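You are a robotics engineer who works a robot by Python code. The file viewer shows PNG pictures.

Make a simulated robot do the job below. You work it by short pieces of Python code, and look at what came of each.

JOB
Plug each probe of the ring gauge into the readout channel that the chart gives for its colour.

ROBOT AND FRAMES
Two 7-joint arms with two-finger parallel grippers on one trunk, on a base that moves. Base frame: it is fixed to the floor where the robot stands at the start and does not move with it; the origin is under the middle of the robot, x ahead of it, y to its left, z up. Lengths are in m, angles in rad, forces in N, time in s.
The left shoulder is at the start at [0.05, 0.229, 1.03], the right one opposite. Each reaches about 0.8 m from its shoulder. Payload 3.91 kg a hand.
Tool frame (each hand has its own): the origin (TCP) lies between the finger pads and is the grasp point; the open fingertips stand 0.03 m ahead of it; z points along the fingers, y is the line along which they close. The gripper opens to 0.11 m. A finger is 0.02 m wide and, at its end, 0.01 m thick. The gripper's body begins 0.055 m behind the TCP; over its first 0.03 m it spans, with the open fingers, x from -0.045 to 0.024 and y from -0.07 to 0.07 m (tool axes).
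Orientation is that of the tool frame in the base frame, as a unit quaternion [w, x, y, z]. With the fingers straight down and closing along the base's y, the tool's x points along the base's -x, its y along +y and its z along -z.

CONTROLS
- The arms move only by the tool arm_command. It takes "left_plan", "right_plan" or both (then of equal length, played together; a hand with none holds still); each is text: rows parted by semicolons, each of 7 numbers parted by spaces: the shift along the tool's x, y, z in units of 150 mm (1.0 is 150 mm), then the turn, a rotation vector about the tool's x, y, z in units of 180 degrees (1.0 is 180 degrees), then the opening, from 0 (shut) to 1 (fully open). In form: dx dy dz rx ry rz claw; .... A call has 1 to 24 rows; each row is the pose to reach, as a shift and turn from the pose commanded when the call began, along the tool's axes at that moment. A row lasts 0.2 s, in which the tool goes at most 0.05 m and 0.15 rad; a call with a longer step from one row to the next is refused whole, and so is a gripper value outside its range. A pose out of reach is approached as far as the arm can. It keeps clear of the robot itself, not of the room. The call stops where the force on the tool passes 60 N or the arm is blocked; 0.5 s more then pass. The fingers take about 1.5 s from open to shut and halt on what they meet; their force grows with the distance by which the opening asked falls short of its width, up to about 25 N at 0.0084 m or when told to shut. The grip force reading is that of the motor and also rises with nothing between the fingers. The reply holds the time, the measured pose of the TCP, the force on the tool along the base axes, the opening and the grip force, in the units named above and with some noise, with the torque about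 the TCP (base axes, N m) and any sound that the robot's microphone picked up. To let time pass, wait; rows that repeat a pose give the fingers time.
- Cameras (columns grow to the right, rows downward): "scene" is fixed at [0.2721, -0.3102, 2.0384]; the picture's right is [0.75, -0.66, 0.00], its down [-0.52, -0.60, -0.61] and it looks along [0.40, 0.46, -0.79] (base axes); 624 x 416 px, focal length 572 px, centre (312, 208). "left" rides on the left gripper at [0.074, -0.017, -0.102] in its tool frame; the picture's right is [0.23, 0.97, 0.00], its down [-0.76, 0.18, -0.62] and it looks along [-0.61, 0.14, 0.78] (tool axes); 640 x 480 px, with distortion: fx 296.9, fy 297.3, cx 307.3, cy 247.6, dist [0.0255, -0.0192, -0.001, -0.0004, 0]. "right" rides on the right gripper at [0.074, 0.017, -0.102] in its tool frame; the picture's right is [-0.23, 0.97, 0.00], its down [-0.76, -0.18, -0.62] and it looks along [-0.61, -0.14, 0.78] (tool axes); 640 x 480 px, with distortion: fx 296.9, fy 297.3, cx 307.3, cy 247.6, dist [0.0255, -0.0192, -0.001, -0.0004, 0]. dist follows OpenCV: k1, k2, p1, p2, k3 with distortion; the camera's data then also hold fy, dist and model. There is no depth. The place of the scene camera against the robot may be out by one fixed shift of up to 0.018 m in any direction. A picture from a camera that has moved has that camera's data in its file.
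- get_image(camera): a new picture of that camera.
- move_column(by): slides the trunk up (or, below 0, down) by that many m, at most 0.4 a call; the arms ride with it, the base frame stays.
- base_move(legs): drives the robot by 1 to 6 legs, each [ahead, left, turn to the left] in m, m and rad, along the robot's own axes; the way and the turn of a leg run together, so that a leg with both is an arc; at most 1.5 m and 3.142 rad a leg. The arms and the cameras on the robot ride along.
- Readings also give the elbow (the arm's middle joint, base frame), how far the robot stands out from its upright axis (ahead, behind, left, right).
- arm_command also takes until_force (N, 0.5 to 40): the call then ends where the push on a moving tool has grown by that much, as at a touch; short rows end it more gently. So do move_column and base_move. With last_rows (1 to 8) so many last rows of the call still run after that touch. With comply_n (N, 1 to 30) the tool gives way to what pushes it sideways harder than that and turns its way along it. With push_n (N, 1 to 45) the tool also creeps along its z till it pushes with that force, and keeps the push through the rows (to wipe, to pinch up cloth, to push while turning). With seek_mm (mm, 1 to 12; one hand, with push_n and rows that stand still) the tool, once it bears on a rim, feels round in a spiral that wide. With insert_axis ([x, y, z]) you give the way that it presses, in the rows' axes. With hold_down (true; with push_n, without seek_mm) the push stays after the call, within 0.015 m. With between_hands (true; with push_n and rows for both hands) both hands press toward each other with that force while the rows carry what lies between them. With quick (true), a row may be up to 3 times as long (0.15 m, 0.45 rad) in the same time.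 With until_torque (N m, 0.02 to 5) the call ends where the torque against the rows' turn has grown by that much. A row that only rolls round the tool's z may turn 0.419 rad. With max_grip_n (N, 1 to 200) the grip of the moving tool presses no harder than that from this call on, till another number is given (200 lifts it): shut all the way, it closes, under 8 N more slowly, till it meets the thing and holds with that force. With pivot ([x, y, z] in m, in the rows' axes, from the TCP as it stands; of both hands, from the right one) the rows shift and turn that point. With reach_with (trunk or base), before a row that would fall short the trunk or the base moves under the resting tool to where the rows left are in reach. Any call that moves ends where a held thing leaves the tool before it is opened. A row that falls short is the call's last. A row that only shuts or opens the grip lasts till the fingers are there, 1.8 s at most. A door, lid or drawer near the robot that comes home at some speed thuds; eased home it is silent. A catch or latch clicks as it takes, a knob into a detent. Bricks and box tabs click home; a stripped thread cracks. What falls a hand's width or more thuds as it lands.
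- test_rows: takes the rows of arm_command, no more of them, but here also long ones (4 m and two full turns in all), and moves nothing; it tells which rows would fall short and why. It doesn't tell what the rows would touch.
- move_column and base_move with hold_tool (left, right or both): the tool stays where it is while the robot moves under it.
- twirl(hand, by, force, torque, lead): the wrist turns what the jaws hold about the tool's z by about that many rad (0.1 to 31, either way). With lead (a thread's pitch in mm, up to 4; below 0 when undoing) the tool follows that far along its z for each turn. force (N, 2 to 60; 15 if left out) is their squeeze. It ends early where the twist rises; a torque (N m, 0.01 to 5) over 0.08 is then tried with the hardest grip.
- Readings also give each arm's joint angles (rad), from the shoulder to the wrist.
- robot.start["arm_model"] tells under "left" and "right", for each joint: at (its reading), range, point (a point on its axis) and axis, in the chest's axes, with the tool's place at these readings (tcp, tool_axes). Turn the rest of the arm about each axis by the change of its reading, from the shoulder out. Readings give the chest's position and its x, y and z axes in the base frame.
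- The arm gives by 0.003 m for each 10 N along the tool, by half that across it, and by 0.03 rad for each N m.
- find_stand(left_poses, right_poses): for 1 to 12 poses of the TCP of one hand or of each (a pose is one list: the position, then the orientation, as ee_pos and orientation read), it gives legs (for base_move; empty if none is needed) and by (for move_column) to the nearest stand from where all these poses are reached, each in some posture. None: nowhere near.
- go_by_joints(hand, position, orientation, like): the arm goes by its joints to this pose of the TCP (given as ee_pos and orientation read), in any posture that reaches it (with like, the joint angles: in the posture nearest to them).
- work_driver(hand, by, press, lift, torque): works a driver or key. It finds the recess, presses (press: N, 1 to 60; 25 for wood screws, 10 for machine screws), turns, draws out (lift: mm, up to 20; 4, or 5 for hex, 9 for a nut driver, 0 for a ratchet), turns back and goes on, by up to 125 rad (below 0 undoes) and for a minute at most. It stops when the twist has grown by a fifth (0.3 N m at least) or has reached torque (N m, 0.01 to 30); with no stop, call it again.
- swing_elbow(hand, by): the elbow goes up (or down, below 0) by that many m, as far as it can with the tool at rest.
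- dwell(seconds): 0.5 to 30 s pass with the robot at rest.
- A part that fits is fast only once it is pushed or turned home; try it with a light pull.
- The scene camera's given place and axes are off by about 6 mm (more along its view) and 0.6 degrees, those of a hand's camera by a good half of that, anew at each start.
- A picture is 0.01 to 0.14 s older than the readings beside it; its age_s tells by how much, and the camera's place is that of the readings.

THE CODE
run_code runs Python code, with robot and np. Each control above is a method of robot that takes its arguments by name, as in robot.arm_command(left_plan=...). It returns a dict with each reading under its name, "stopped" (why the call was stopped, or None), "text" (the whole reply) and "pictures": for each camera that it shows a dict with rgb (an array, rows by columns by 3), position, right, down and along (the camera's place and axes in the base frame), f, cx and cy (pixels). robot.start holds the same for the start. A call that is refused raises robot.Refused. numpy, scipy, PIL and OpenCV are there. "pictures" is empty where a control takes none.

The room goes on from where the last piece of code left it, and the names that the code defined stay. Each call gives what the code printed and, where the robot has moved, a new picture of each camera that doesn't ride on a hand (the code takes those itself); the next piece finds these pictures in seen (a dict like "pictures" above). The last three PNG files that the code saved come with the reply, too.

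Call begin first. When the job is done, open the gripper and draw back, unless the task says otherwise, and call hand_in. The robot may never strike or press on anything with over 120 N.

Request:
begin()

```text
The code runs in /workdir/runs/start0.
clock: 0.0
left_ee_pos: [0.3718, 0.3716, 1.0852]
left_orientation: [0.0, 0.0, 1.0, 0.0]
left_contact_force: [0.0, -0.1, -0.4]
left_moment: [0.01, 0.01, 0.01]
left_finger_gap: 0.11
left_grip_force: 0.0
left_joint angles: [-0.164, 2.185, 0.518, 1.719, 2.225, -1.742, 0.422]
left_elbow: [0.0985, 0.4749, 1.2111]
right_ee_pos: [0.4157, -0.0225, 1.1357]
right_orientation: [0.001, 0.0, 1.0, 0.001]
right_contact_force: [0.4, 0.6, -0.5]
right_moment: [0.03, -0.03, 0.01]
right_finger_gap: 0.1098
right_grip_force: 0.0
right_joint angles: [2.1, 0.195, -1.335, 1.279, -1.127, 2.011, -1.894]
right_elbow: [0.3131, -0.2719, 1.1881]
trunk travel left (down, up): [-0.25, 0.253]
robot x, y, heading: [-0.0018, -0.0019, 0.003]
stands out: [0.461, 0.295, 0.549, 0.338]
chest position: [-0.0002, 0.001, 1.0297]
chest axes: [[1.0, 0.0, 0.0], [0.0, 1.0, 0.0], [0.0, 0.0, 1.0]]
at 0 s; pictures: scene
```

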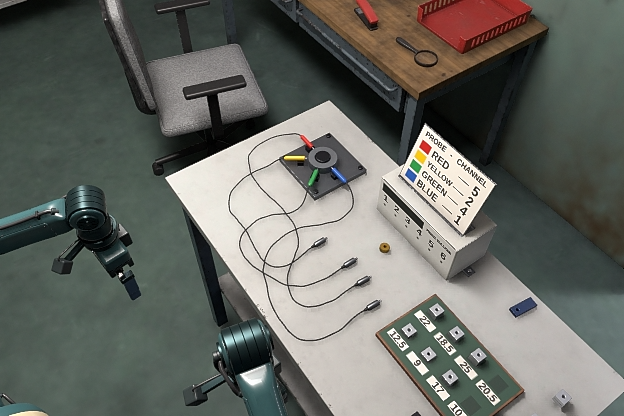

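```python
from PIL import Image
import cv2, json
print({k:(v if k not in('pictures',) else list(v.keys())) for k,v in robot.start.items() if k!='text'})
s=robot.start['pictures']['scene']
print({k:v for k,v in s.items() if k!='rgb'})
Image.fromarray(s['rgb']).crop((200,100,520,360)).resize((1280,1040),Image.LANCZOS).save('s.png')
for c in ('left','right'):
    r=robot.get_image(camera=c)
    p=r['pictures'][c]
    print({k:v for k,v in p.items() if k!='rgb'})
    Image.fromarray(p['rgb']).save(c+'.png')
```

```text
{'stopped': None, 'clock': 0.0, 'left_ee_pos': [0.3718, 0.3716, 1.0852], 'left_orientation': [0.0, 0.0, 1.0, 0.0], 'left_contact_force': [0.0, -0.1, -0.4], 'left_moment': [0.01, 0.01, 0.01], 'left_finger_gap': 0.11, 'left_grip_force': 0.0, 'left_joint angles': [-0.164, 2.185, 0.518, 1.719, 2.225, -1.742, 0.422], 'left_elbow': [0.0985, 0.4749, 1.2111], 'right_ee_pos': [0.4157, -0.0225, 1.1357], 'right_orientation': [0.001, 0.0, 1.0, 0.001], 'right_contact_force': [0.4, 0.6, -0.5], 'right_moment': [0.03, -0.03, 0.01], 'right_finger_gap': 0.1098, 'right_grip_force': 0.0, 'right_joint angles': [2.1, 0.195, -1.335, 1.279, -1.127, 2.011, -1.894], 'right_elbow': [0.3131, -0.2719, 1.1881], 'trunk travel left (down, up)': [-0.25, 0.253], 'robot x, y, heading': [-0.0018, -0.0019, 0.003], 'stands out': [0.461, 0.295, 0.549, 0.338], 'chest position': [-0.0002, 0.001, 1.0297], 'chest axes': [[1.0, 0.0, 0.0], [0.0, 1.0, 0.0], [0.0, 0.0, 1.0]], 'pictures': ['scene', 'right', 'left'], 'arm_model': {'left': {'at': [-0.16424, 2.18445, 0.51749, 1.71985, 2.22512, -1.74114, 0.42289], 'range': [[-1.15192, 2.96706], [-0.40143, 2.56563], [-2.56563, 2.56563], [0.03491, 2.51327], [-2.86234, 2.86234], [-2.00713, 2.00713], [-3.00197, 3.00197]], 'point': [[0.05, 0.1646, 0.0], [0.05, 0.229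, 0.0], [0.0588, 0.305, 0.0528], [0.0976, 0.4767, 0.1813], [0.1886, 0.4534, 0.2096], [0.372, 0.3712, 0.2442], [0.3721, 0.3712, 0.1892]], 'axis': [[0.0, -1.0, 0.0], [0.9866, 0.0, -0.1634], [-0.0941, -0.8176, -0.5681], [0.3719, 0.5004, -0.7818], [-0.8993, 0.4031, -0.1698], [-0.409, -0.9125, -0.0002], [-0.0004, 0.0, 1.0]], 'slides': [False, False, False, False, False, False, False], 'tcp': [0.3721, 0.3712, 0.0542], 'tool_axes': [[-1.0, -0.0015, -0.0004], [-0.0015, 1.0, 0.0], [0.0004, 0.0, -1.0]]}, 'right': {'at': [2.09893, 0.19478, -1.33518, 1.2795, -1.12713, 2.00992, -1.89281], 'range': [[-1.15192, 2.96706], [-0.40143, 2.56563], [-2.56563, 2.56563], [0.03491, 2.51327], [-2.86234, 2.86234], [-2.00713, 2.00713], [-3.00197, 3.00197]], 'point': [[0.05, -0.1646, 0.0], [0.05, -0.229, 0.0], [0.1288, -0.247, 0.046], [0.3136, -0.2699, 0.1592], [0.3571, -0.1967, 0.2079], [0.4155, -0.0217, 0.2948], [0.4155, -0.0216, 0.2398]], 'axis': [[0.0, -1.0, 0.0], [0.5039, 0.0, -0.8638], [0.8474, -0.1936, 0.4944], [-0.529, -0.2291, 0.8171], [0.2864, 0.8582, 0.4261], [-0.9486, 0.3166, 0.0], [0.0003, 0.0009, -1.0]], 'slides': [False, False, False, False, False, False, False], 'tcp': [0.4156, -0.0215, 0.1048], 'tool_axes': [[-1.0, 0.0001, -0.0003], [0.0001, 1.0, 0.0009], [0.0003, 0.0009, -1.0]]}}}
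{'position': array([ 0.2721, -0.3102,  2.0384]), 'right': array([ 0.7521, -0.659 ,  0.    ]), 'down': array([-0.5228, -0.5966, -0.6089]), 'along': array([ 0.4013,  0.458 , -0.7933]), 'f': 571.5, 'cx': 312.0, 'cy': 208.0, 'age_s': 0.073}
{'position': array([0.2982, 0.3542, 1.1854]), 'right': array([-2.290e-01,  9.734e-01, -4.000e-04]), 'down': array([0.7615, 0.1793, 0.6228]), 'along': array([ 0.6063,  0.1425, -0.7823]), 'f': 296.9, 'cx': 307.3, 'cy': 247.6, 'fy': 297.3, 'dist': array([ 0.0255, -0.0192, -0.001 , -0.0004,  0.    ]), 'model': 'radial', 'age_s': 0.045}
{'position': array([ 0.3407, -0.0048,  1.2361]), 'right': array([2.274e-01, 9.738e-01, 8.000e-04]), 'down': array([ 0.7612, -0.1783,  0.6235]), 'along': array([ 0.6073, -0.1412, -0.7818]), 'f': 296.9, 'cx': 307.3, 'cy': 247.6, 'fy': 297.3, 'dist': array([ 0.0255, -0.0192, -0.001 , -0.0004,  0.    ]), 'model': 'radial', 'age_s': 0.032}
at 0 s; pictures: s.png, left.png, right.png
```

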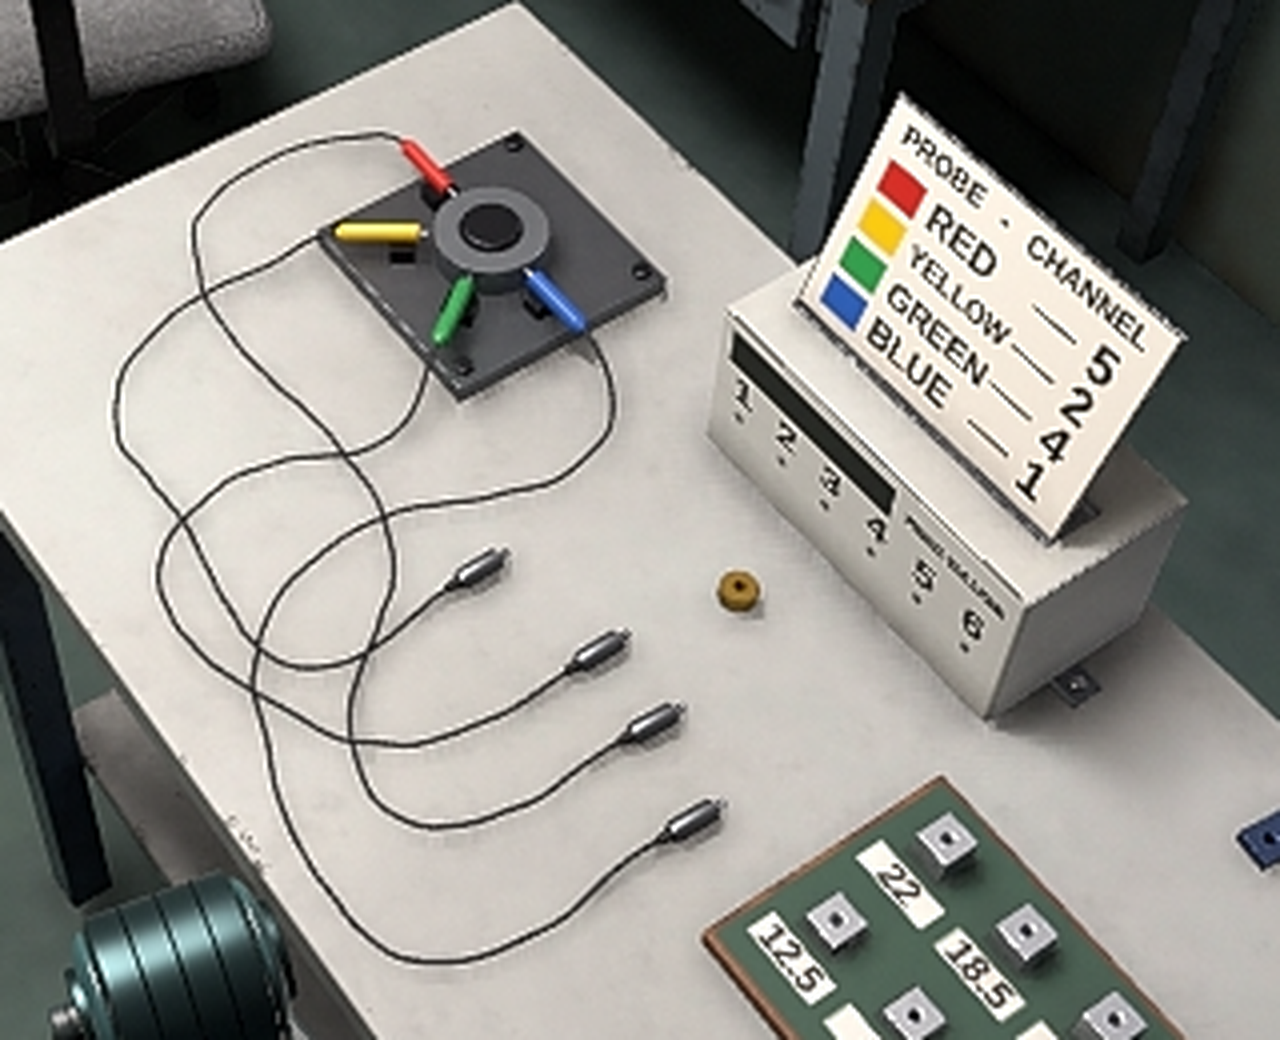

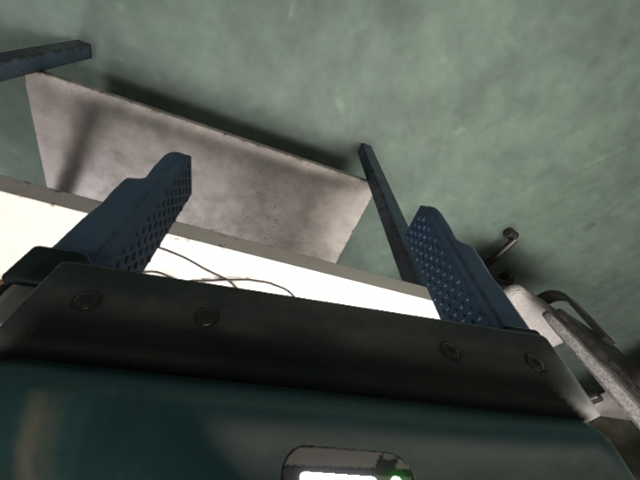

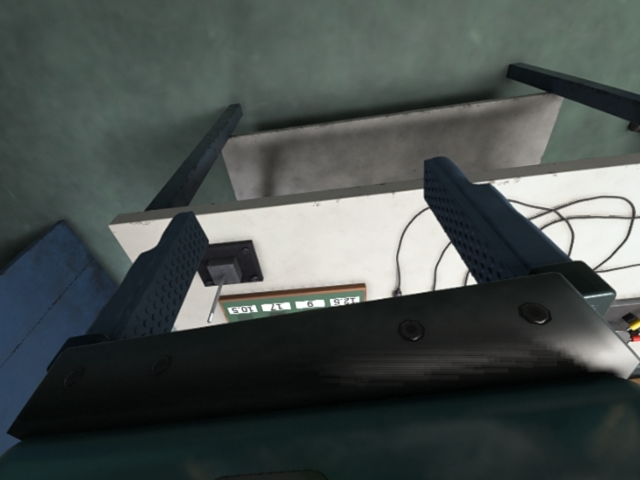

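```python
from scipy.spatial.transform import Rotation as Rot
def ray(p,u,v):
    if 'dist' in p:
        K=np.array([[p['f'],0,p['cx']],[0,p['fy'],p['cy']],[0,0,1]])
        x,y=cv2.undistortPoints(np.array([[[u,v]]],float),K,np.array(p['dist']))[0,0]
    else:
        x,y=(u-p['cx'])/p['f'],(v-p['cy'])/p['f']
    d=np.array(p['along'])+x*np.array(p['right'])+y*np.array(p['down'])
    return np.array(p['position']),d/np.linalg.norm(d)
def onz(p,u,v,z):
    o,d=ray(p,u,v); return o+d*(z-o[2])/d[2]
def proj(p,X):
    X=np.array(X,float)-p['position']
    x,y,z=X@p['right'],X@p['down'],X@p['along']
    x/=z;y/=z
    if 'dist' in p:
        k1,k2,p1,p2,k3=p['dist'];r2=x*x+y*y
        f=1+k1*r2+k2*r2*r2
        x,y=x*f+2*p1*x*y+p2*(r2+2*x*x),y*f+p1*(r2+2*y*y)+2*p2*x*y
        return np.array([x*p['f']+p['cx'],y*p['fy']+p['cy']])
    return np.array([x*p['f']+p['cx'],y*p['f']+p['cy']])
def tri(obs):
    A=np.zeros((3,3));b=np.zeros(3)
    rs=[ray(*o) for o in obs]
    for o,d in rs:
        M=np.eye(3)-np.outer(d,d);A+=M;b+=M@o
    X=np.linalg.solve(A,b)
    return X,[round(float(np.linalg.norm(np.cross(X-o,d))),4) for o,d in rs]
np.set_printoptions(precision=4,suppress=True)
S0=robot.start['pictures']['scene'];R0=robot.start['pictures']['right'];L0=robot.start['pictures']['left']
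print(tri([(S0,376,334),(R0,366,284)]))
print(tri([(S0,366,309),(R0,397,291)]))
for z in (0.75,0.8,0.85):
  print(z)
  for n,(u,v) in dict(c1=(165,178),c2=(329,101),e=(300,360),p1=(320,242),p2=(350,263),p3=(363,281),p4=(373,305),boxL=(377,208),boxR=(447,280),brass=(384,248),ring=(323,160),tray=(435,294),tray2=(376,334)).items():
    print(n,onz(S0,u,v,z))
```

```text
(array([0.7444, 0.0117, 0.8545]), [0.0006, 0.0006])
(array([0.7669, 0.0659, 0.8633]), [0.0025, 0.0025])
0.75
c1 [0.6703 0.8047 0.75  ]
c2 [1.2613 0.7331 0.75  ]
e [0.6045 0.1122 0.75  ]
p1 [0.8634 0.3317 0.75  ]
p2 [0.8786 0.2294 0.75  ]
p3 [0.8662 0.1675 0.75  ]
p4 [0.8366 0.1013 0.75  ]
boxL [1.0628 0.3119 0.75  ]
boxR [1.0319 0.0262 0.75  ]
brass [0.9803 0.2034 0.75  ]
ring [1.0701 0.5499 0.75  ]
tray [0.9775 0.0194 0.75  ]
tray2 [0.7864 0.0408 0.75  ]
0.8
c1 [0.6548 0.7615 0.8   ]
c2 [1.2229 0.6927 0.8   ]
e [0.5916 0.0958 0.8   ]
p1 [0.8405 0.3068 0.8   ]
p2 [0.855  0.2084 0.8   ]
p3 [0.8431 0.149  0.8   ]
p4 [0.8147 0.0854 0.8   ]
boxL [1.0321 0.2878 0.8   ]
boxR [1.0025 0.0132 0.8   ]
brass [0.9528 0.1835 0.8   ]
ring [1.0392 0.5165 0.8   ]
tray [0.9501 0.0066 0.8   ]
tray2 [0.7664 0.0271 0.8   ]
0.85
c1 [0.6394 0.7182 0.85  ]
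c2 [1.1845 0.6522 0.85  ]
e [0.5787 0.0794 0.85  ]
p1 [0.8175 0.2819 0.85  ]
p2 [0.8315 0.1875 0.85  ]
p3 [0.82   0.1304 0.85  ]
p4 [0.7928 0.0694 0.85  ]
boxL [1.0014 0.2636 0.85  ]
boxR [0.973  0.0001 0.85  ]
brass [0.9253 0.1635 0.85  ]
ring [1.0082 0.4831 0.85  ]
tray [ 0.9227 -0.0062  0.85  ]
tray2 [0.7465 0.0135 0.85  ]
at 0 s; pictures: none, as the robot has not moved
```

```python
def Rq(q): return Rot.from_quat([q[1],q[2],q[3],q[0]]).as_matrix()
def qR(R):
    q=Rot.from_matrix(R).as_quat(); return [float(q[3]),float(q[0]),float(q[1]),float(q[2])]
def Rz(a): return Rot.from_rotvec([0,0,a]).as_matrix()
def Ry(a): return Rot.from_rotvec([0,a,0]).as_matrix()
def Rx(a): return Rot.from_rotvec([a,0,0]).as_matrix()
DOWN=np.diag([-1.,1,-1])
def ori(yaw,tilt): return Rz(yaw)@Ry(-tilt)@DOWN   # tilt>0: fingers point forward
ST={'last':robot.start}
def upd(r):
    if 'left_ee_pos' in r: ST['last']=r
    return r
def pose(h):
    r=ST['last']; return np.array(r[h+'_ee_pos']),Rq(r[h+'_orientation'])
OPEN={'left':1.0,'right':1.0}
def rows(p0,R0,wps,op,step=0.04,rstep=0.13):
    out=[];pp,RR=p0,R0
    for p,R in wps:
        p=np.array(p,float)
        rv=Rot.from_matrix(RR.T@R).as_rotvec()
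        n=max(1,int(np.ceil(max(np.linalg.norm(p-pp)/step,np.linalg.norm(rv)/rstep))))
        for i in range(1,n+1):
            pi=pp+(p-pp)*i/n;Ri=RR@Rot.from_rotvec(rv*i/n).as_matrix()
            out.append((pi,Ri))
        pp,RR=p,R
    return out
def fmt(p0,R0,lst,op):
    return '; '.join(' '.join('%.5f'%x for x in list(R0.T@(p-p0)/0.15)+list(Rot.from_matrix(R0.T@R).as_rotvec()/np.pi)+[op]) for p,R in lst)
def brief(r,h):
    print(h,'t',r.get('clock'),'stop',r.get('stopped'),'pos',r[h+'_ee_pos'],'F',r[h+'_contact_force'],'M',r[h+'_moment'],'gap',r[h+'_finger_gap'],'grip',r[h+'_grip_force'])
def go(h,p,R=None,op=None,step=0.04,rstep=0.13,via=(),quiet=False,**kw):
    if op is not None: OPEN[h]=op
    p0,R0=pose(h)
    if R is None: R=R0
    lst=rows(p0,R0,list(via)+[(p,R)],OPEN[h],step,rstep)
    while lst:
        p0,R0=pose(h)
        ch,lst=lst[:24],lst[24:]
        r=upd(robot.arm_command(**{h+'_plan':fmt(p0,R0,ch,OPEN[h])},**kw))
        if r['stopped']: break
    if not quiet:
        brief(r,h)
        p1,R1=pose(h);print('   err mm',(p1-p)*1000,'rad',Rot.from_matrix(R1@R.T).as_rotvec())
    return r
def test(h,p,R):
    p0,R0=pose(h)
    r=robot.test_rows(**{h+'_plan':fmt(p0,R0,rows(p0,R0,[(p,R)],1,0.06,0.2),1)})
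    print(r['text'])
def snap(c,name=None):
    r=robot.get_image(camera=c);p=r['pictures'][c]
    if name: Image.fromarray(p['rgb']).save(name+'.png')
    return p
def crop(p,box,k,name):
    im=Image.fromarray(p['rgb']).crop(box); im.resize((im.width*k,im.height*k),Image.BICUBIC).save(name+'.png')
YAW=-0.1
P=[[0.82,0.28,0.87],[0.79,0.07,0.87],[0.96,0.23,0.89],[0.94,0.04,0.89]]
for t in (0.3,0.5,0.7):
    print(t,robot.find_stand(left_poses=[p+qR(ori(YAW,t)) for p in P])['text'])
    print(t,robot.find_stand(right_poses=[p+qR(ori(YAW,t)) for p in P])['text'])
```

```text
0.3 legs: [[0.3, 0.0, 0.0], [0.0, 0.0, -0.524]]
by: 0.0
0.3 legs: [[0.3, 0.225, 0.0], [0.0, 0.0, 0.524]]
by: 0.0
0.5 legs: [[0.3, 0.0, 0.0], [0.0, 0.0, -0.262]]
by: 0.0
0.5 legs: [[0.3, 0.3, 0.0], [0.0, 0.0, 0.262]]
by: 0.0
0.7 legs: [[0.3, -0.075, 0.0]]
by: 0.0
0.7 legs: [[0.3, 0.225, 0.0], [0.0, 0.0, 0.262]]
by: 0.0
at 0 s; pictures: scene
```

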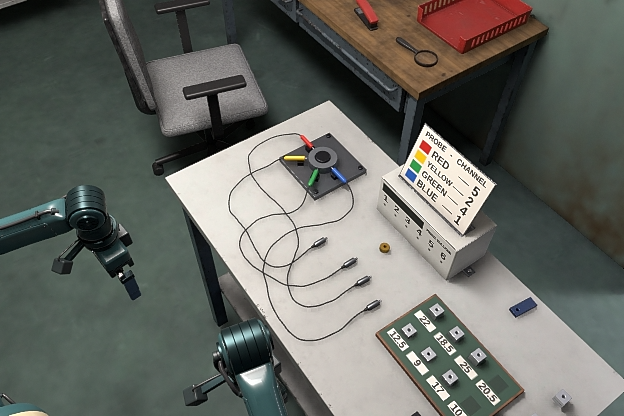

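```python
p,R=pose('left')
test('left',[0.37,0.37,1.09],ori(0,-0.6))
r=go('left',[0.37,0.37,1.09],ori(0,-0.6))
print(r['stands out'])
a=snap('left','left')
```

```text
left hand would fall short: row 3 (row 3: joint 2, 6 at its end (1 is at the shoulder); short by 0.002 m and 0.052 rad; another posture of the arm reaches the last pose; with reach_with the robot looks for a place from which the rows are in reach)
left t 1.5 stop None pos [0.3687, 0.3718, 1.0871] F [-0.5, -0.6, 0.6] M [-0.01, 0.0, -0.02] gap 0.11 grip 0.1
   err mm [-1.3  1.8 -2.9] rad [-0.0051 -0.0571  0.0037]
[0.518, 0.295, 0.463, 0.337]
at 2 s; pictures: scene, left.png
```

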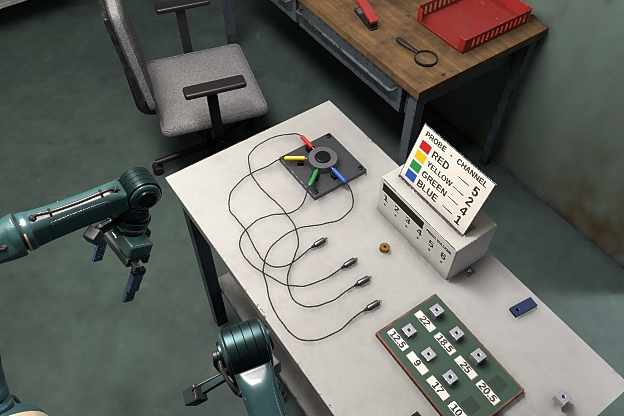

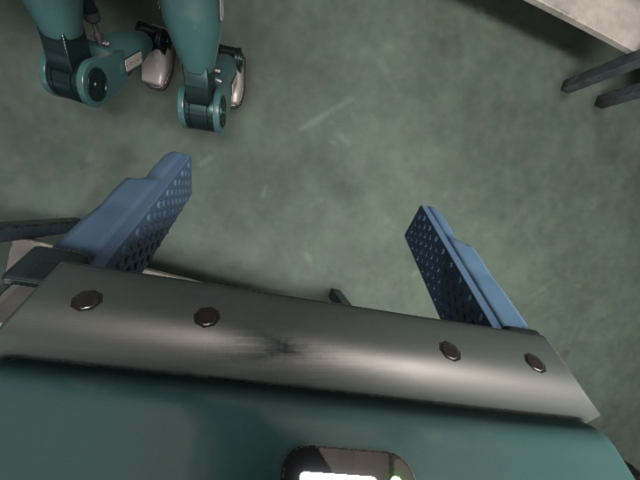

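```python
for z in (0.3,0.4,0.5): print(z,onz(a,202,131,z),onz(a,70,100,z))
print('toe',onz(a,236,108,0.03),onz(a,157,90,0.03))
print('leg foot R0',onz(R0,510,70,0),onz(R0,235,104,0),'L0',onz(L0,365,144,0),onz(L0,90,48,0))
print(tri([(R0,560,95),(L0,369,181)]),tri([(R0,223,139),(L0,25,74)]))
print(tri([(R0,109,226),(L0,0,0)]) if 0 else onz(R0,109,226,0.85),onz(R0,400,189,0.85),onz(R0,630,165,0.85),onz(L0,430,298,.85),onz(L0,10,194,.85))
```

```text
0.3 [0.1918 0.1188 0.3   ] [ 0.1904 -0.2251  0.3   ]
0.4 [0.2101 0.1444 0.4   ] [ 0.2089 -0.1619  0.4   ]
0.5 [0.2284 0.1699 0.5   ] [ 0.2273 -0.0987  0.5   ]
toe [0.0352 0.156  0.03  ] [ 0.0401 -0.1205  0.03  ]
leg foot R0 [ 0.6751  0.6655 -0.    ] [ 0.555  -0.3377  0.    ] L0 [0.6518 0.6733 0.    ] [ 0.5621 -0.3224  0.    ]
(array([0.6808, 0.6479, 0.3031]), [0.0096, 0.0096]) (array([ 0.5918, -0.3318,  0.2969]), [0.0026, 0.0026])
[ 0.5285 -0.3659  0.85  ] [0.5665 0.0793 0.85  ] [0.6016 0.3863 0.85  ] [0.6156 0.6384 0.85  ] [0.5606 0.0323 0.85  ]
at 2 s; pictures: none, as the robot has not moved
```

```python
r=go('left',[0.37,0.33,1.13],ori(0,0.0))
r=upd(robot.base_move(legs=[[0.29,-0.04,0],[0,0,-0.1]]))
print(r['text'])
a=snap('left','left');b=snap('right','right')
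```

```text
left t 3.0 stop None pos [0.3716, 0.3289, 1.1306] F [0.4, 0.4, 0.2] M [-0.03, 0.02, 0.0] gap 0.11 grip 0.1
   err mm [ 1.6 -1.1  0.6] rad [0.008 0.002 0.002]
clock: 5.6
left_ee_pos: [0.697, 0.2497, 1.1284]
left_orientation: [-0.002, 0.048, 0.999, 0.003]
left_contact_force: [0.1, -0.7, 0.3]
left_moment: [0.0, -0.02, -0.02]
left_finger_gap: 0.11
left_grip_force: 0.0
left_joint angles: [-0.147, 2.368, 0.532, 1.644, 2.391, -1.751, 0.433]
left_elbow: [0.4399, 0.3877, 1.2569]
right_ee_pos: [0.7053, -0.1031, 1.1348]
right_orientation: [-0.001, 0.049, 0.999, 0.001]
right_contact_force: [0.2, -0.3, 0.0]
right_moment: [-0.02, 0.01, -0.02]
right_finger_gap: 0.1098
right_grip_force: 0.1
right_joint angles: [2.1, 0.194, -1.335, 1.279, -1.127, 2.011, -1.894]
right_elbow: [0.5838, -0.3387, 1.1898]
trunk travel left (down, up): [-0.25, 0.253]
robot x, y, heading: [0.2949, -0.0441, -0.096]
stands out: [0.46, 0.295, 0.512, 0.337]
chest position: [0.294, -0.0398, 1.0301]
chest axes: [[0.9952, -0.0977, 0.0001], [0.0977, 0.9952, -0.0002], [-0.0001, 0.0002, 1.0]]
at 6 s; pictures: scene, left.png, right.png
```

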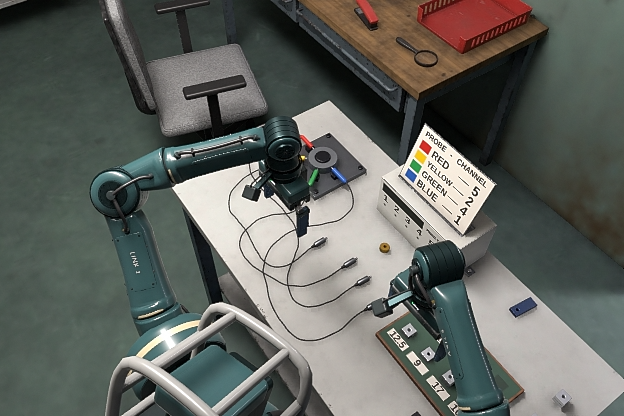

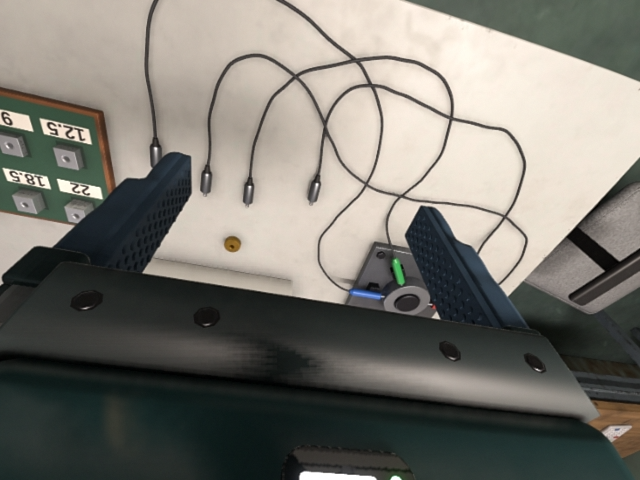

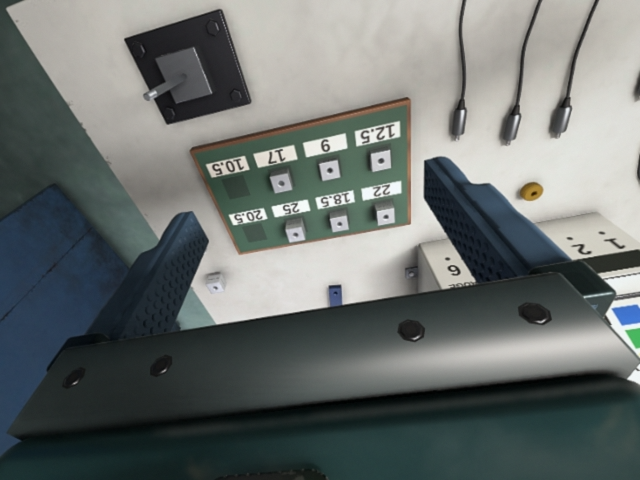

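```python
def show(p,name,box=None,k=2,flip=True):
    im=Image.fromarray(p['rgb'])
    if box: im=im.crop(box)
    im=im.resize((int(im.width*k),int(im.height*k)),Image.BICUBIC)
    if flip: im=im.rotate(180)
    im.save(name+'.png')
A1,B1=a,b
show(a,'a1',(120,0,560,330),3,False)
test('left',[0.70,0.36,1.03],ori(YAW,0.0))
r=go('left',[0.72,0.36,1.03],ori(YAW,0.0))
A2=snap('left');show(A2,'a2',(0,0,640,330),2,False)
```

```text
every row is in reach
left t 6.9 stop None pos [0.7209, 0.3582, 1.029] F [1.0, -0.6, -0.9] M [0.01, 0.0, -0.02] gap 0.11 grip 0.0
   err mm [ 0.9 -1.8 -1. ] rad [0.0042 0.0038 0.004 ]
at 7 s; pictures: scene, a1.png, a2.png
```

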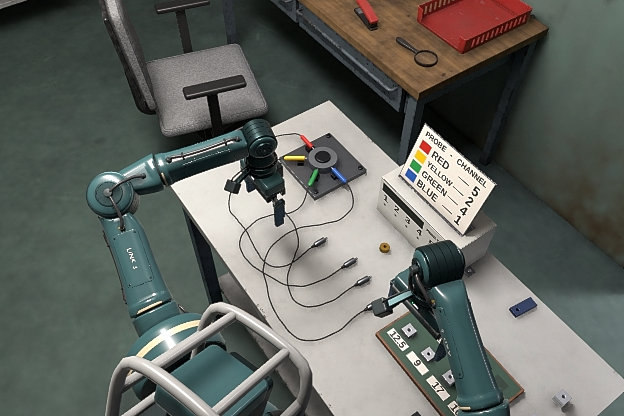

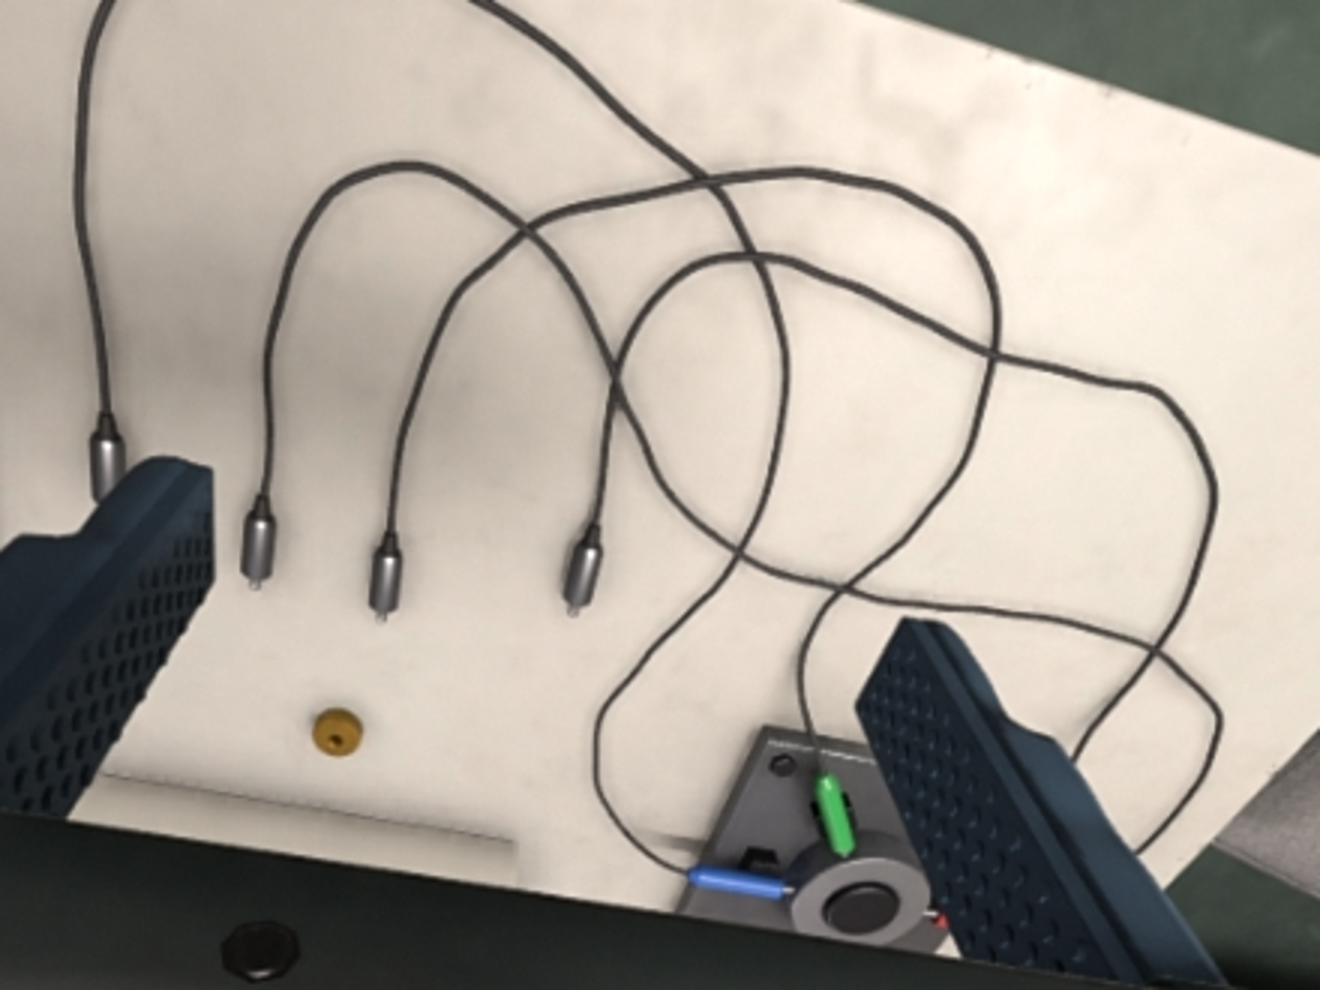

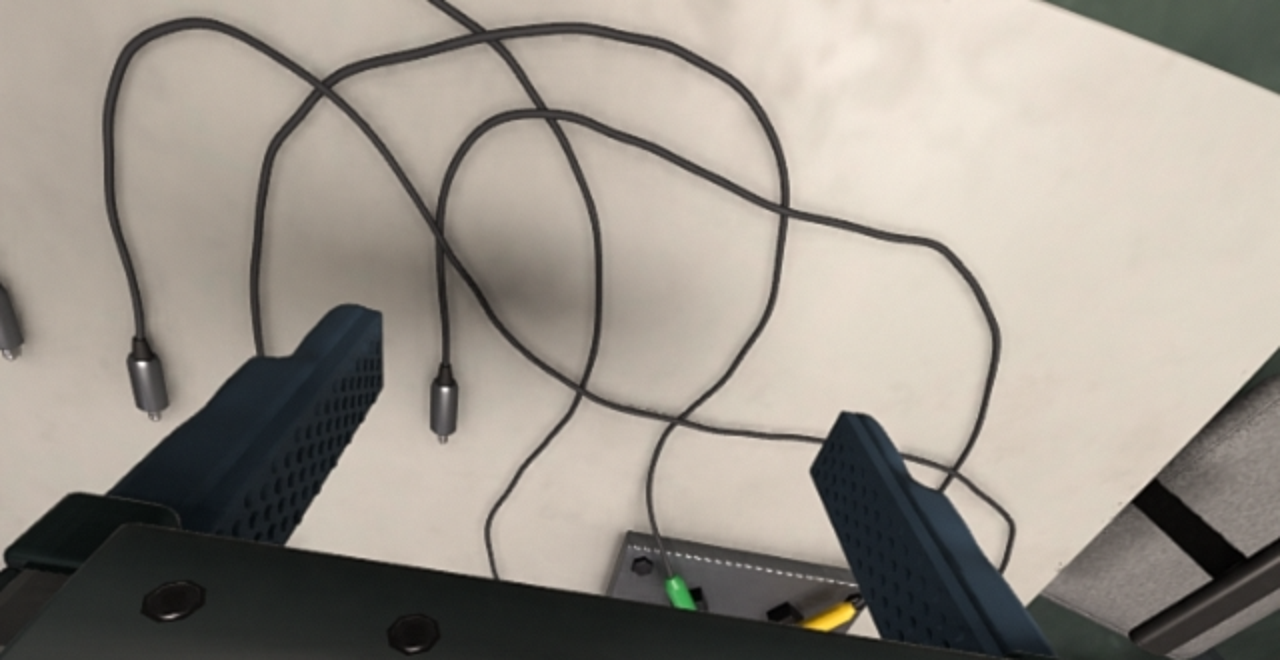

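```python
print('Y front',tri([(A1,120+577/3,603/3),(A2,443/2,432/2)]))
print('Y rear',tri([(A1,120+593/3,526/3),(A2,446/2,366/2)]))
print('R front',tri([(A1,120+256/3,578/3),(A2,151/2,408/2),(B1,510,138)]))
print('R rear',tri([(A1,120+263/3,497/3),(A2,140/2,340/2),(B1,517,107)]))
print('brass',tri([(A1,120+336/3,738/3),(B1,532,194)]))
test('left',[0.80,0.15,1.0],ori(YAW,0.5))
r=go('left',[0.80,0.15,1.0],ori(YAW,0.5))
A3=snap('left');show(A3,'a3',(0,0,640,400),2,True)
print(r['left_joint angles'],r['left_elbow'])
```

```text
Y front (array([0.8329, 0.278 , 0.8499]), [0.0003, 0.0003])
Y rear (array([0.795 , 0.2801, 0.8448]), [0.0004, 0.0004])
R front (array([0.8374, 0.1262, 0.8522]), [0.0004, 0.0004, 0.0002])
R rear (array([0.7995, 0.1319, 0.8499]), [0.0016, 0.0007, 0.002])
brass (array([0.9303, 0.1608, 0.8539]), [0.0017, 0.0017])
every row is in reach
left t 8.5 stop None pos [0.799, 0.1544, 1.0016] F [-1.1, 1.5, 0.1] M [-0.03, 0.02, 0.04] gap 0.11 grip 0.1
   err mm [-1.   4.4  1.6] rad [ 0.0006 -0.008  -0.0009]
[-0.452, 2.389, 0.625, 1.984, 1.829, -0.97, 0.935] [0.5012, 0.3746, 1.2321]
at 8 s; pictures: scene, a3.png
```

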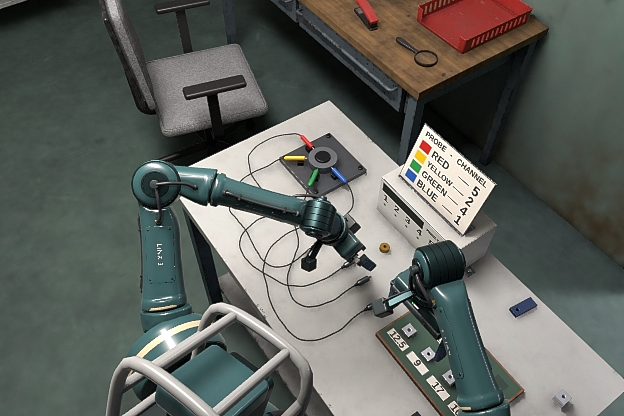

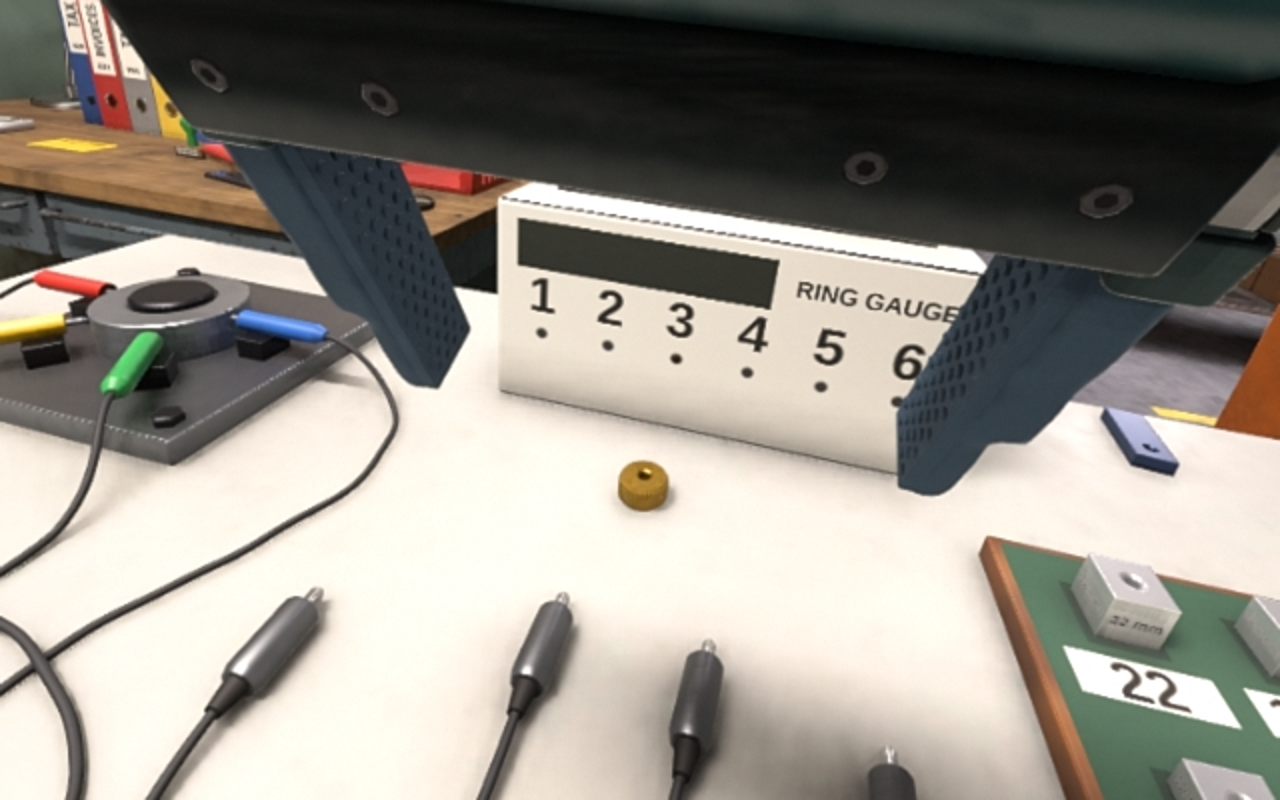

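```python
def blob(p,uv,rad=7):
    g=p['rgb'].astype(float).mean(2)
    u,v=uv
    for it in range(3):
        u0,v0=int(round(u)),int(round(v))
        if u0-rad<0 or v0-rad<0 or u0+rad>=640 or v0+rad>=480: return None
        w=g[v0-rad:v0+rad+1,u0-rad:u0+rad+1]
        bg=np.percentile(w,70);lo=w.min()
        m=np.clip((bg-w)/(bg-lo+1e-6)-0.3,0,0.4)
        n,lab=cv2.connectedComponents((m>0).astype(np.uint8))
        best=None
        for k in range(1,n):
            yy,xx=np.nonzero(lab==k);ww=m[yy,xx]
            c=np.array([(xx*ww).sum(),(yy*ww).sum()])/ww.sum()+[u0-rad,v0-rad]
            d=np.hypot(*(c-[u,v]))
            if best is None or d<best[0]: best=(d,c,ww.sum()/0.4)
        if best is None: return None
        u,v=best[1]
    return np.array([u,v]),best[2]
fl=lambda x,y:(640-x/2-0.5,400-y/2-0.5)
s3=[blob(A3,fl(*q),5) for q in [(541,332),(607,345),(676,359),(747,372),(821,386)]]
print(s3)
s0=[(200+x/4,100+y/4) for x,y in [(739,417),(782,461),(826,505),(872,552),(917,599),(964,647)]]
for i in range(5): print(tri([(A3,*s3[i][0]),(S0,s0[i][0]-.5,s0[i][1]-.5)]))
VIEWS=[]
def view(h):
    r=upd(robot.dwell(seconds=0.5))
    g=robot.get_image(camera=h);p=g['pictures'][h]
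    rr=g if h+'_ee_pos' in g else r
    p['tp']=np.array(rr[h+'_ee_pos']);p['tR']=Rq(rr[h+'_orientation']);p['h']=h
    VIEWS.append(p);return p
v=view('left');print(v['tp'],v['position'],v['tR'].T@(v['position']-v['tp']),v['tR'].T@v['right'],v['tR'].T@v['down'],v['tR'].T@v['along'])
print(robot.get_image(camera='left').keys())
for i in range(5): r=upd(robot.dwell(seconds=0.5));print(r['left_ee_pos'],r['left_orientation'],r['left_contact_force'])
```

```text
[(array([368.6113, 232.9691]), np.float64(19.119544500268248)), (array([335.5396, 226.6731]), np.float64(19.883333244000003)), (array([301.3258, 220.0087]), np.float64(20.003731259931687)), (array([265.841 , 213.1058]), np.float64(21.95800774975777)), (array([229.0341, 206.0123]), np.float64(24.459325310757986))]
(array([0.9977, 0.2372, 0.8935]), [0.0026, 0.0026])
(array([0.992 , 0.1953, 0.8944]), [0.002, 0.002])
(array([0.9874, 0.154 , 0.8948]), [0.0019, 0.0019])
(array([0.983 , 0.1125, 0.8946]), [0.0012, 0.0012])
(array([0.9775, 0.0717, 0.8953]), [0.0009, 0.0009])
[0.7991 0.1543 1.0015] [0.6821 0.1462 1.055 ] [ 0.0749 -0.0203 -0.1029] [ 0.229   0.9733 -0.0017] [-0.7629  0.1784 -0.6215] [-0.6047  0.1437  0.7834]
dict_keys(['stopped', 'text', 'taken', 'pictures'])
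[0.7991, 0.1544, 1.0015] [0.251, 0.05, 0.967, -0.014] [0.3, -0.2, 0.3]
[0.7992, 0.1544, 1.0015] [0.251, 0.05, 0.967, -0.014] [0.3, 0.3, -0.2]
[0.7992, 0.1544, 1.0015] [0.251, 0.05, 0.967, -0.014] [0.3, 0.1, -0.6]
[0.7991, 0.1544, 1.0015] [0.251, 0.05, 0.967, -0.014] [0.0, 0.7, 0.3]
[0.7991, 0.1544, 1.0015] [0.251, 0.05, 0.967, -0.014] [0.4, 0.0, -0.1]
at 12 s; pictures: scene
```

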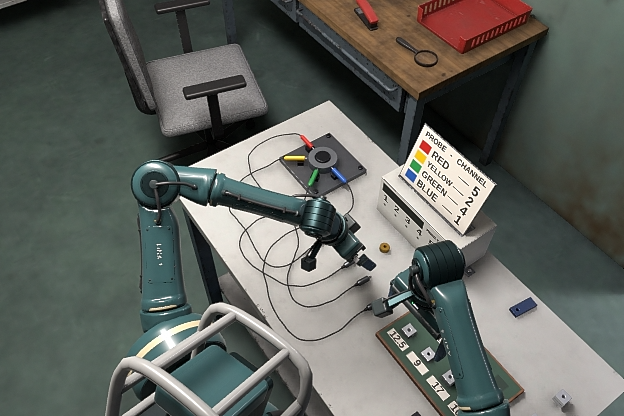

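```python
SOCK=np.array([[0.9977,0.2372,0.8945]])+np.arange(6)[:,None]*np.array([[-0.005,-0.0414,0]])
for p,yaw,t in [([0.88,0.15,0.95],YAW,0.5),([0.90,0.21,0.93],YAW,0.6),([0.90,0.24,0.94],YAW-0.45,0.5),([0.89,0.10,0.94],YAW+0.3,0.5),([0.91,0.13,0.96],YAW,0.2),([0.91,0.13,0.925],YAW,0.6)]:
    r=go('left',p,ori(yaw,t),until_force=10)
    v=view('left');print('  cam in tool',v['tR'].T@(v['position']-v['tp']),v['tR'].T@v['along'],r['left_joint angles'])
ims=[np.array(Image.fromarray(v['rgb']).rotate(180)) for v in VIEWS[1:]]
Image.fromarray(np.vstack([np.hstack(ims[:2]),np.hstack(ims[2:4]),np.hstack(ims[4:6])])).save('m.png')
```

```text
left t 15.8 stop None pos [0.8779, 0.1479, 0.9512] F [0.1, -0.1, -0.6] M [0.0, -0.01, 0.0] gap 0.11 grip 0.0
   err mm [-2.1 -2.1  1.2] rad [-0.0027  0.0043 -0.0019]
  cam in tool [ 0.0738 -0.0183 -0.0998] [-0.6088  0.1459  0.7797] [-0.794, 2.452, 0.749, 1.707, 1.742, -0.915, 0.864]
left t 19.5 stop None pos [0.8996, 0.2105, 0.9296] F [-0.6, -0.2, -0.8] M [0.01, -0.03, -0.02] gap 0.11 grip 0.0
   err mm [-0.4  0.5 -0.4] rad [0.0039 0.0044 0.0069]
  cam in tool [ 0.073  -0.0176 -0.1019] [-0.6053  0.1386  0.7839] [-0.805, 2.32, 0.665, 1.7, 1.604, -0.791, 0.81]
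left t 21.7 stop None pos [0.8997, 0.2403, 0.9412] F [-1.0, 0.0, 0.1] M [0.01, 0.01, 0.01] gap 0.11 grip 0.1
   err mm [-0.3  0.3  1.2] rad [-0.0009 -0.0043 -0.0082]
  cam in tool [ 0.0736 -0.0167 -0.1014] [-0.6054  0.1425  0.7831] [-0.906, 2.187, 0.838, 1.499, 1.997, -0.941, -0.098]
left t 28.4 stop None pos [0.8903, 0.0993, 0.9405] F [0.2, -0.4, -0.1] M [0.0, 0.01, 0.0] gap 0.11 grip 0.0
   err mm [ 0.3 -0.7  0.5] rad [ 0.0023 -0.0039  0.0032]
  cam in tool [ 0.0723 -0.018  -0.0998] [-0.6055  0.1418  0.7831] [-1.038, 2.564, 1.054, 1.602, 1.518, -1.204, 1.306]
left t 31.0 stop None pos [0.9109, 0.1308, 0.9591] F [0.1, -0.5, 0.0] M [0.02, 0.01, -0.02] gap 0.11 grip 0.1
   err mm [ 0.9  0.8 -0.9] rad [-0.0033  0.0056 -0.0049]
  cam in tool [ 0.0745 -0.018  -0.1015] [-0.6057  0.1407  0.7832] [-1.157, 2.562, 1.23, 1.225, 1.822, -1.426, 0.59]
left t 33.3 stop None pos [0.9109, 0.1287, 0.9222] F [0.9, -0.2, 0.4] M [-0.03, 0.01, 0.01] gap 0.11 grip 0.1
   err mm [ 0.9 -1.3 -2.8] rad [-0.0012  0.0047  0.0032]
  cam in tool [ 0.0734 -0.017  -0.1023] [-0.6083  0.1405  0.7811] [-1.038, 2.424, 0.981, 1.648, 1.456, -0.948, 0.986]
at 34 s; pictures: scene, m.png
```

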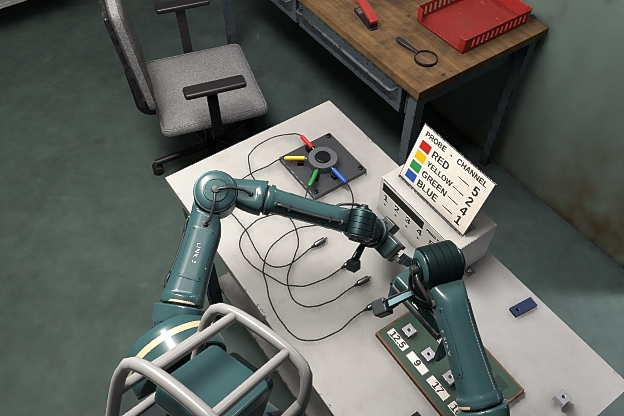

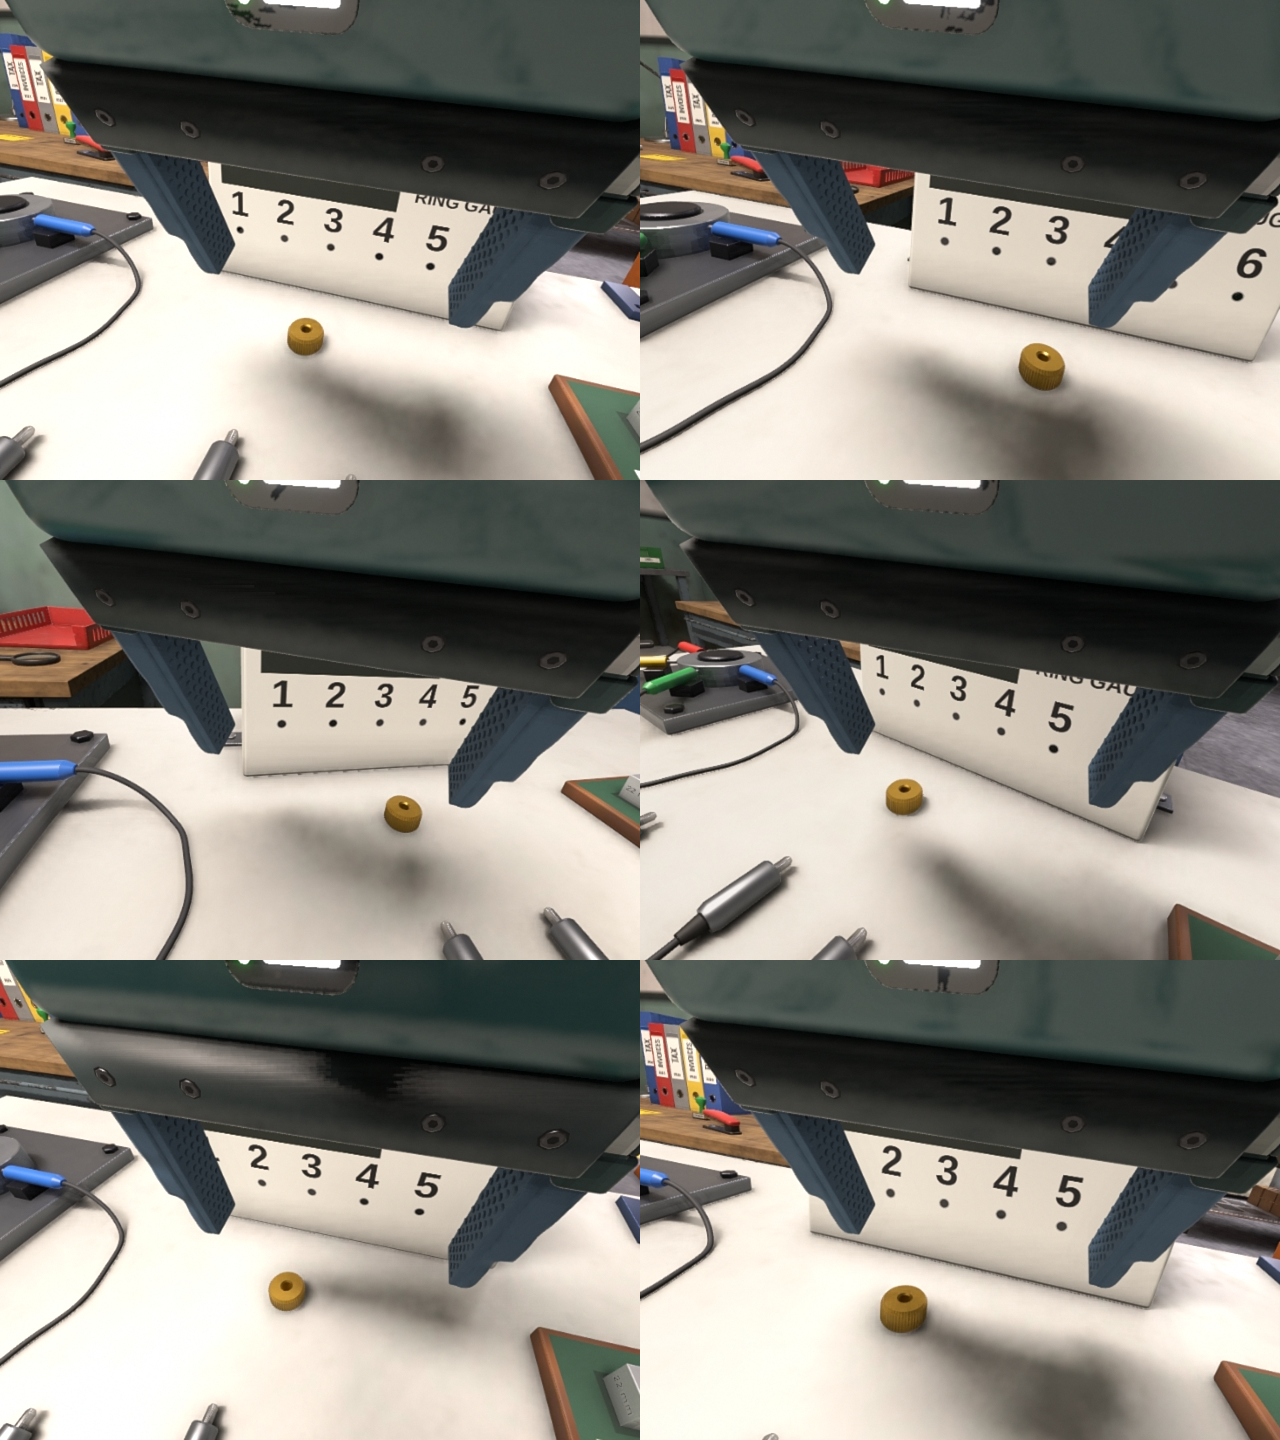

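```python
from scipy.optimize import least_squares
def f2(x,y,i):
    x-=640*(i%2);y-=480*(i//2);return (639-x,479-y)
man={1:{0:(240,230),1:(284,238),2:(330,247),3:(379,257),4:(430,266)},
2:{0:(944,241),1:(996,251),2:(1051,261),5:(1237,296)},
3:{0:(281,723),1:(333,723),2:(379,722),3:(422,722),4:(461,721)},
4:{0:(881,691),1:(916,703),2:(956,716),3:(1001,731),4:(1053,748)},
5:{1:(262,1182),2:(311,1191),3:(363,1201),4:(419,1211)},
6:{1:(890,1192),2:(944,1203),3:(1001,1214),4:(1061,1226)}}
OBS=[(0,i,blob(VIEWS[0],s3[i][0],5)[0]) for i in range(5)]
for vi,d in man.items():
    for k,q in d.items():
        b_=blob(VIEWS[vi],f2(*q,vi-1),6);OBS.append((vi,k,b_[0]))
def corr(p,c):
    q=dict(p);C=np.column_stack([p['right'],p['down'],p['along']])
    U,_,Vt=np.linalg.svd(C);C=U@Vt
    q['position']=p['position']+C@c[:3];C=C@Rot.from_rotvec(c[3:6]).as_matrix()
    q['right'],q['down'],q['along']=C.T;return q
Cn=np.mean([v['tR'].T@np.column_stack([v['right'],v['down'],v['along']]) for v in VIEWS],0);U,_,Vt=np.linalg.svd(Cn);Cn=U@Vt
def fromee(p):
    q=dict(p);q['position']=p['tp']+p['tR']@[0.074,-0.017,-0.102];q['right'],q['down'],q['along']=(p['tR']@Cn).T;return q
def socks(x): return x[:3]+np.arange(6)[:,None]*x[4]*np.array([np.sin(x[3]),-np.cos(x[3]),0])
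for name,vs in (('cam',VIEWS),('ee',[fromee(v) for v in VIEWS])):
    def res(x):
        S=socks(x);cv=[corr(v,x[5:]) for v in vs]
        return np.concatenate([proj(cv[vi],S[k])-uv for vi,k,uv in OBS]+[x[5:8]/0.003*0.3,x[8:]/0.006*0.3])
    o=least_squares(res,np.r_[SOCK[0],-0.1,0.042,np.zeros(6)],x_scale=0.01)
    print(name,o.x,np.sqrt(np.mean(o.fun[:-6]**2)));print(o.fun[:-6].reshape(-1,2).T.round(1))
    if name=='cam': XC=o.x
```

```text
cam [ 1.0087  0.2369  0.8925 -0.1112  0.0422 -0.0011  0.0039  0.0033 -0.0042
  0.0011  0.0057] 0.5136521556543454
[[ 0.3  0.5  0.6  0.7  0.7 -0.9 -0.6 -0.6 -0.7 -1.   0.3  0.6  0.7  0.2
  -0.2 -0.2 -0.2 -0.5 -0.8 -0.1 -0.1 -0.2 -0.3 -0.7  0.5  0.6  0.6  0.5
  -0.2  0.1  0.3  0.4]
 [ 0.3  0.3  0.4  0.4  0.4 -1.  -0.8 -0.7 -0.8 -0.7 -0.5 -0.4 -0.2 -0.2
   0.1  0.2  0.2  0.2  0.2 -0.3 -0.3 -0.3 -0.3 -0.4  0.5  0.4  0.3  0.1
   0.6  0.7  0.8  1. ]]
ee [ 1.007   0.2387  0.8824 -0.1175  0.0423  0.0034 -0.0022  0.005   0.0105
 -0.0095  0.0096] 0.5639975586352518
[[ 0.7  0.4  0.2  0.  -0.1 -0.2 -0.1  0.   0.2  0.4 -0.2 -0.1 -0.1 -0.4
   0.3  0.3  0.2  0.1 -0.  -0.4 -0.3 -0.2  0.   0.2 -1.1 -0.8 -0.4  0.2
   0.6  0.4  0.3 -0. ]
 [ 0.6  0.5  0.6  0.6  0.5 -0.8 -0.8 -0.8 -0.9 -0.8 -0.4 -0.3 -0.2 -0.2
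  -0.7 -0.4 -0.1  0.2  0.4 -0.1 -0.3 -0.4 -0.6 -0.8 -0.1 -0.2 -0.2 -0.2
   1.4  1.4  1.5  1.6]]
at 34 s; pictures: none, as the robot has not moved
```

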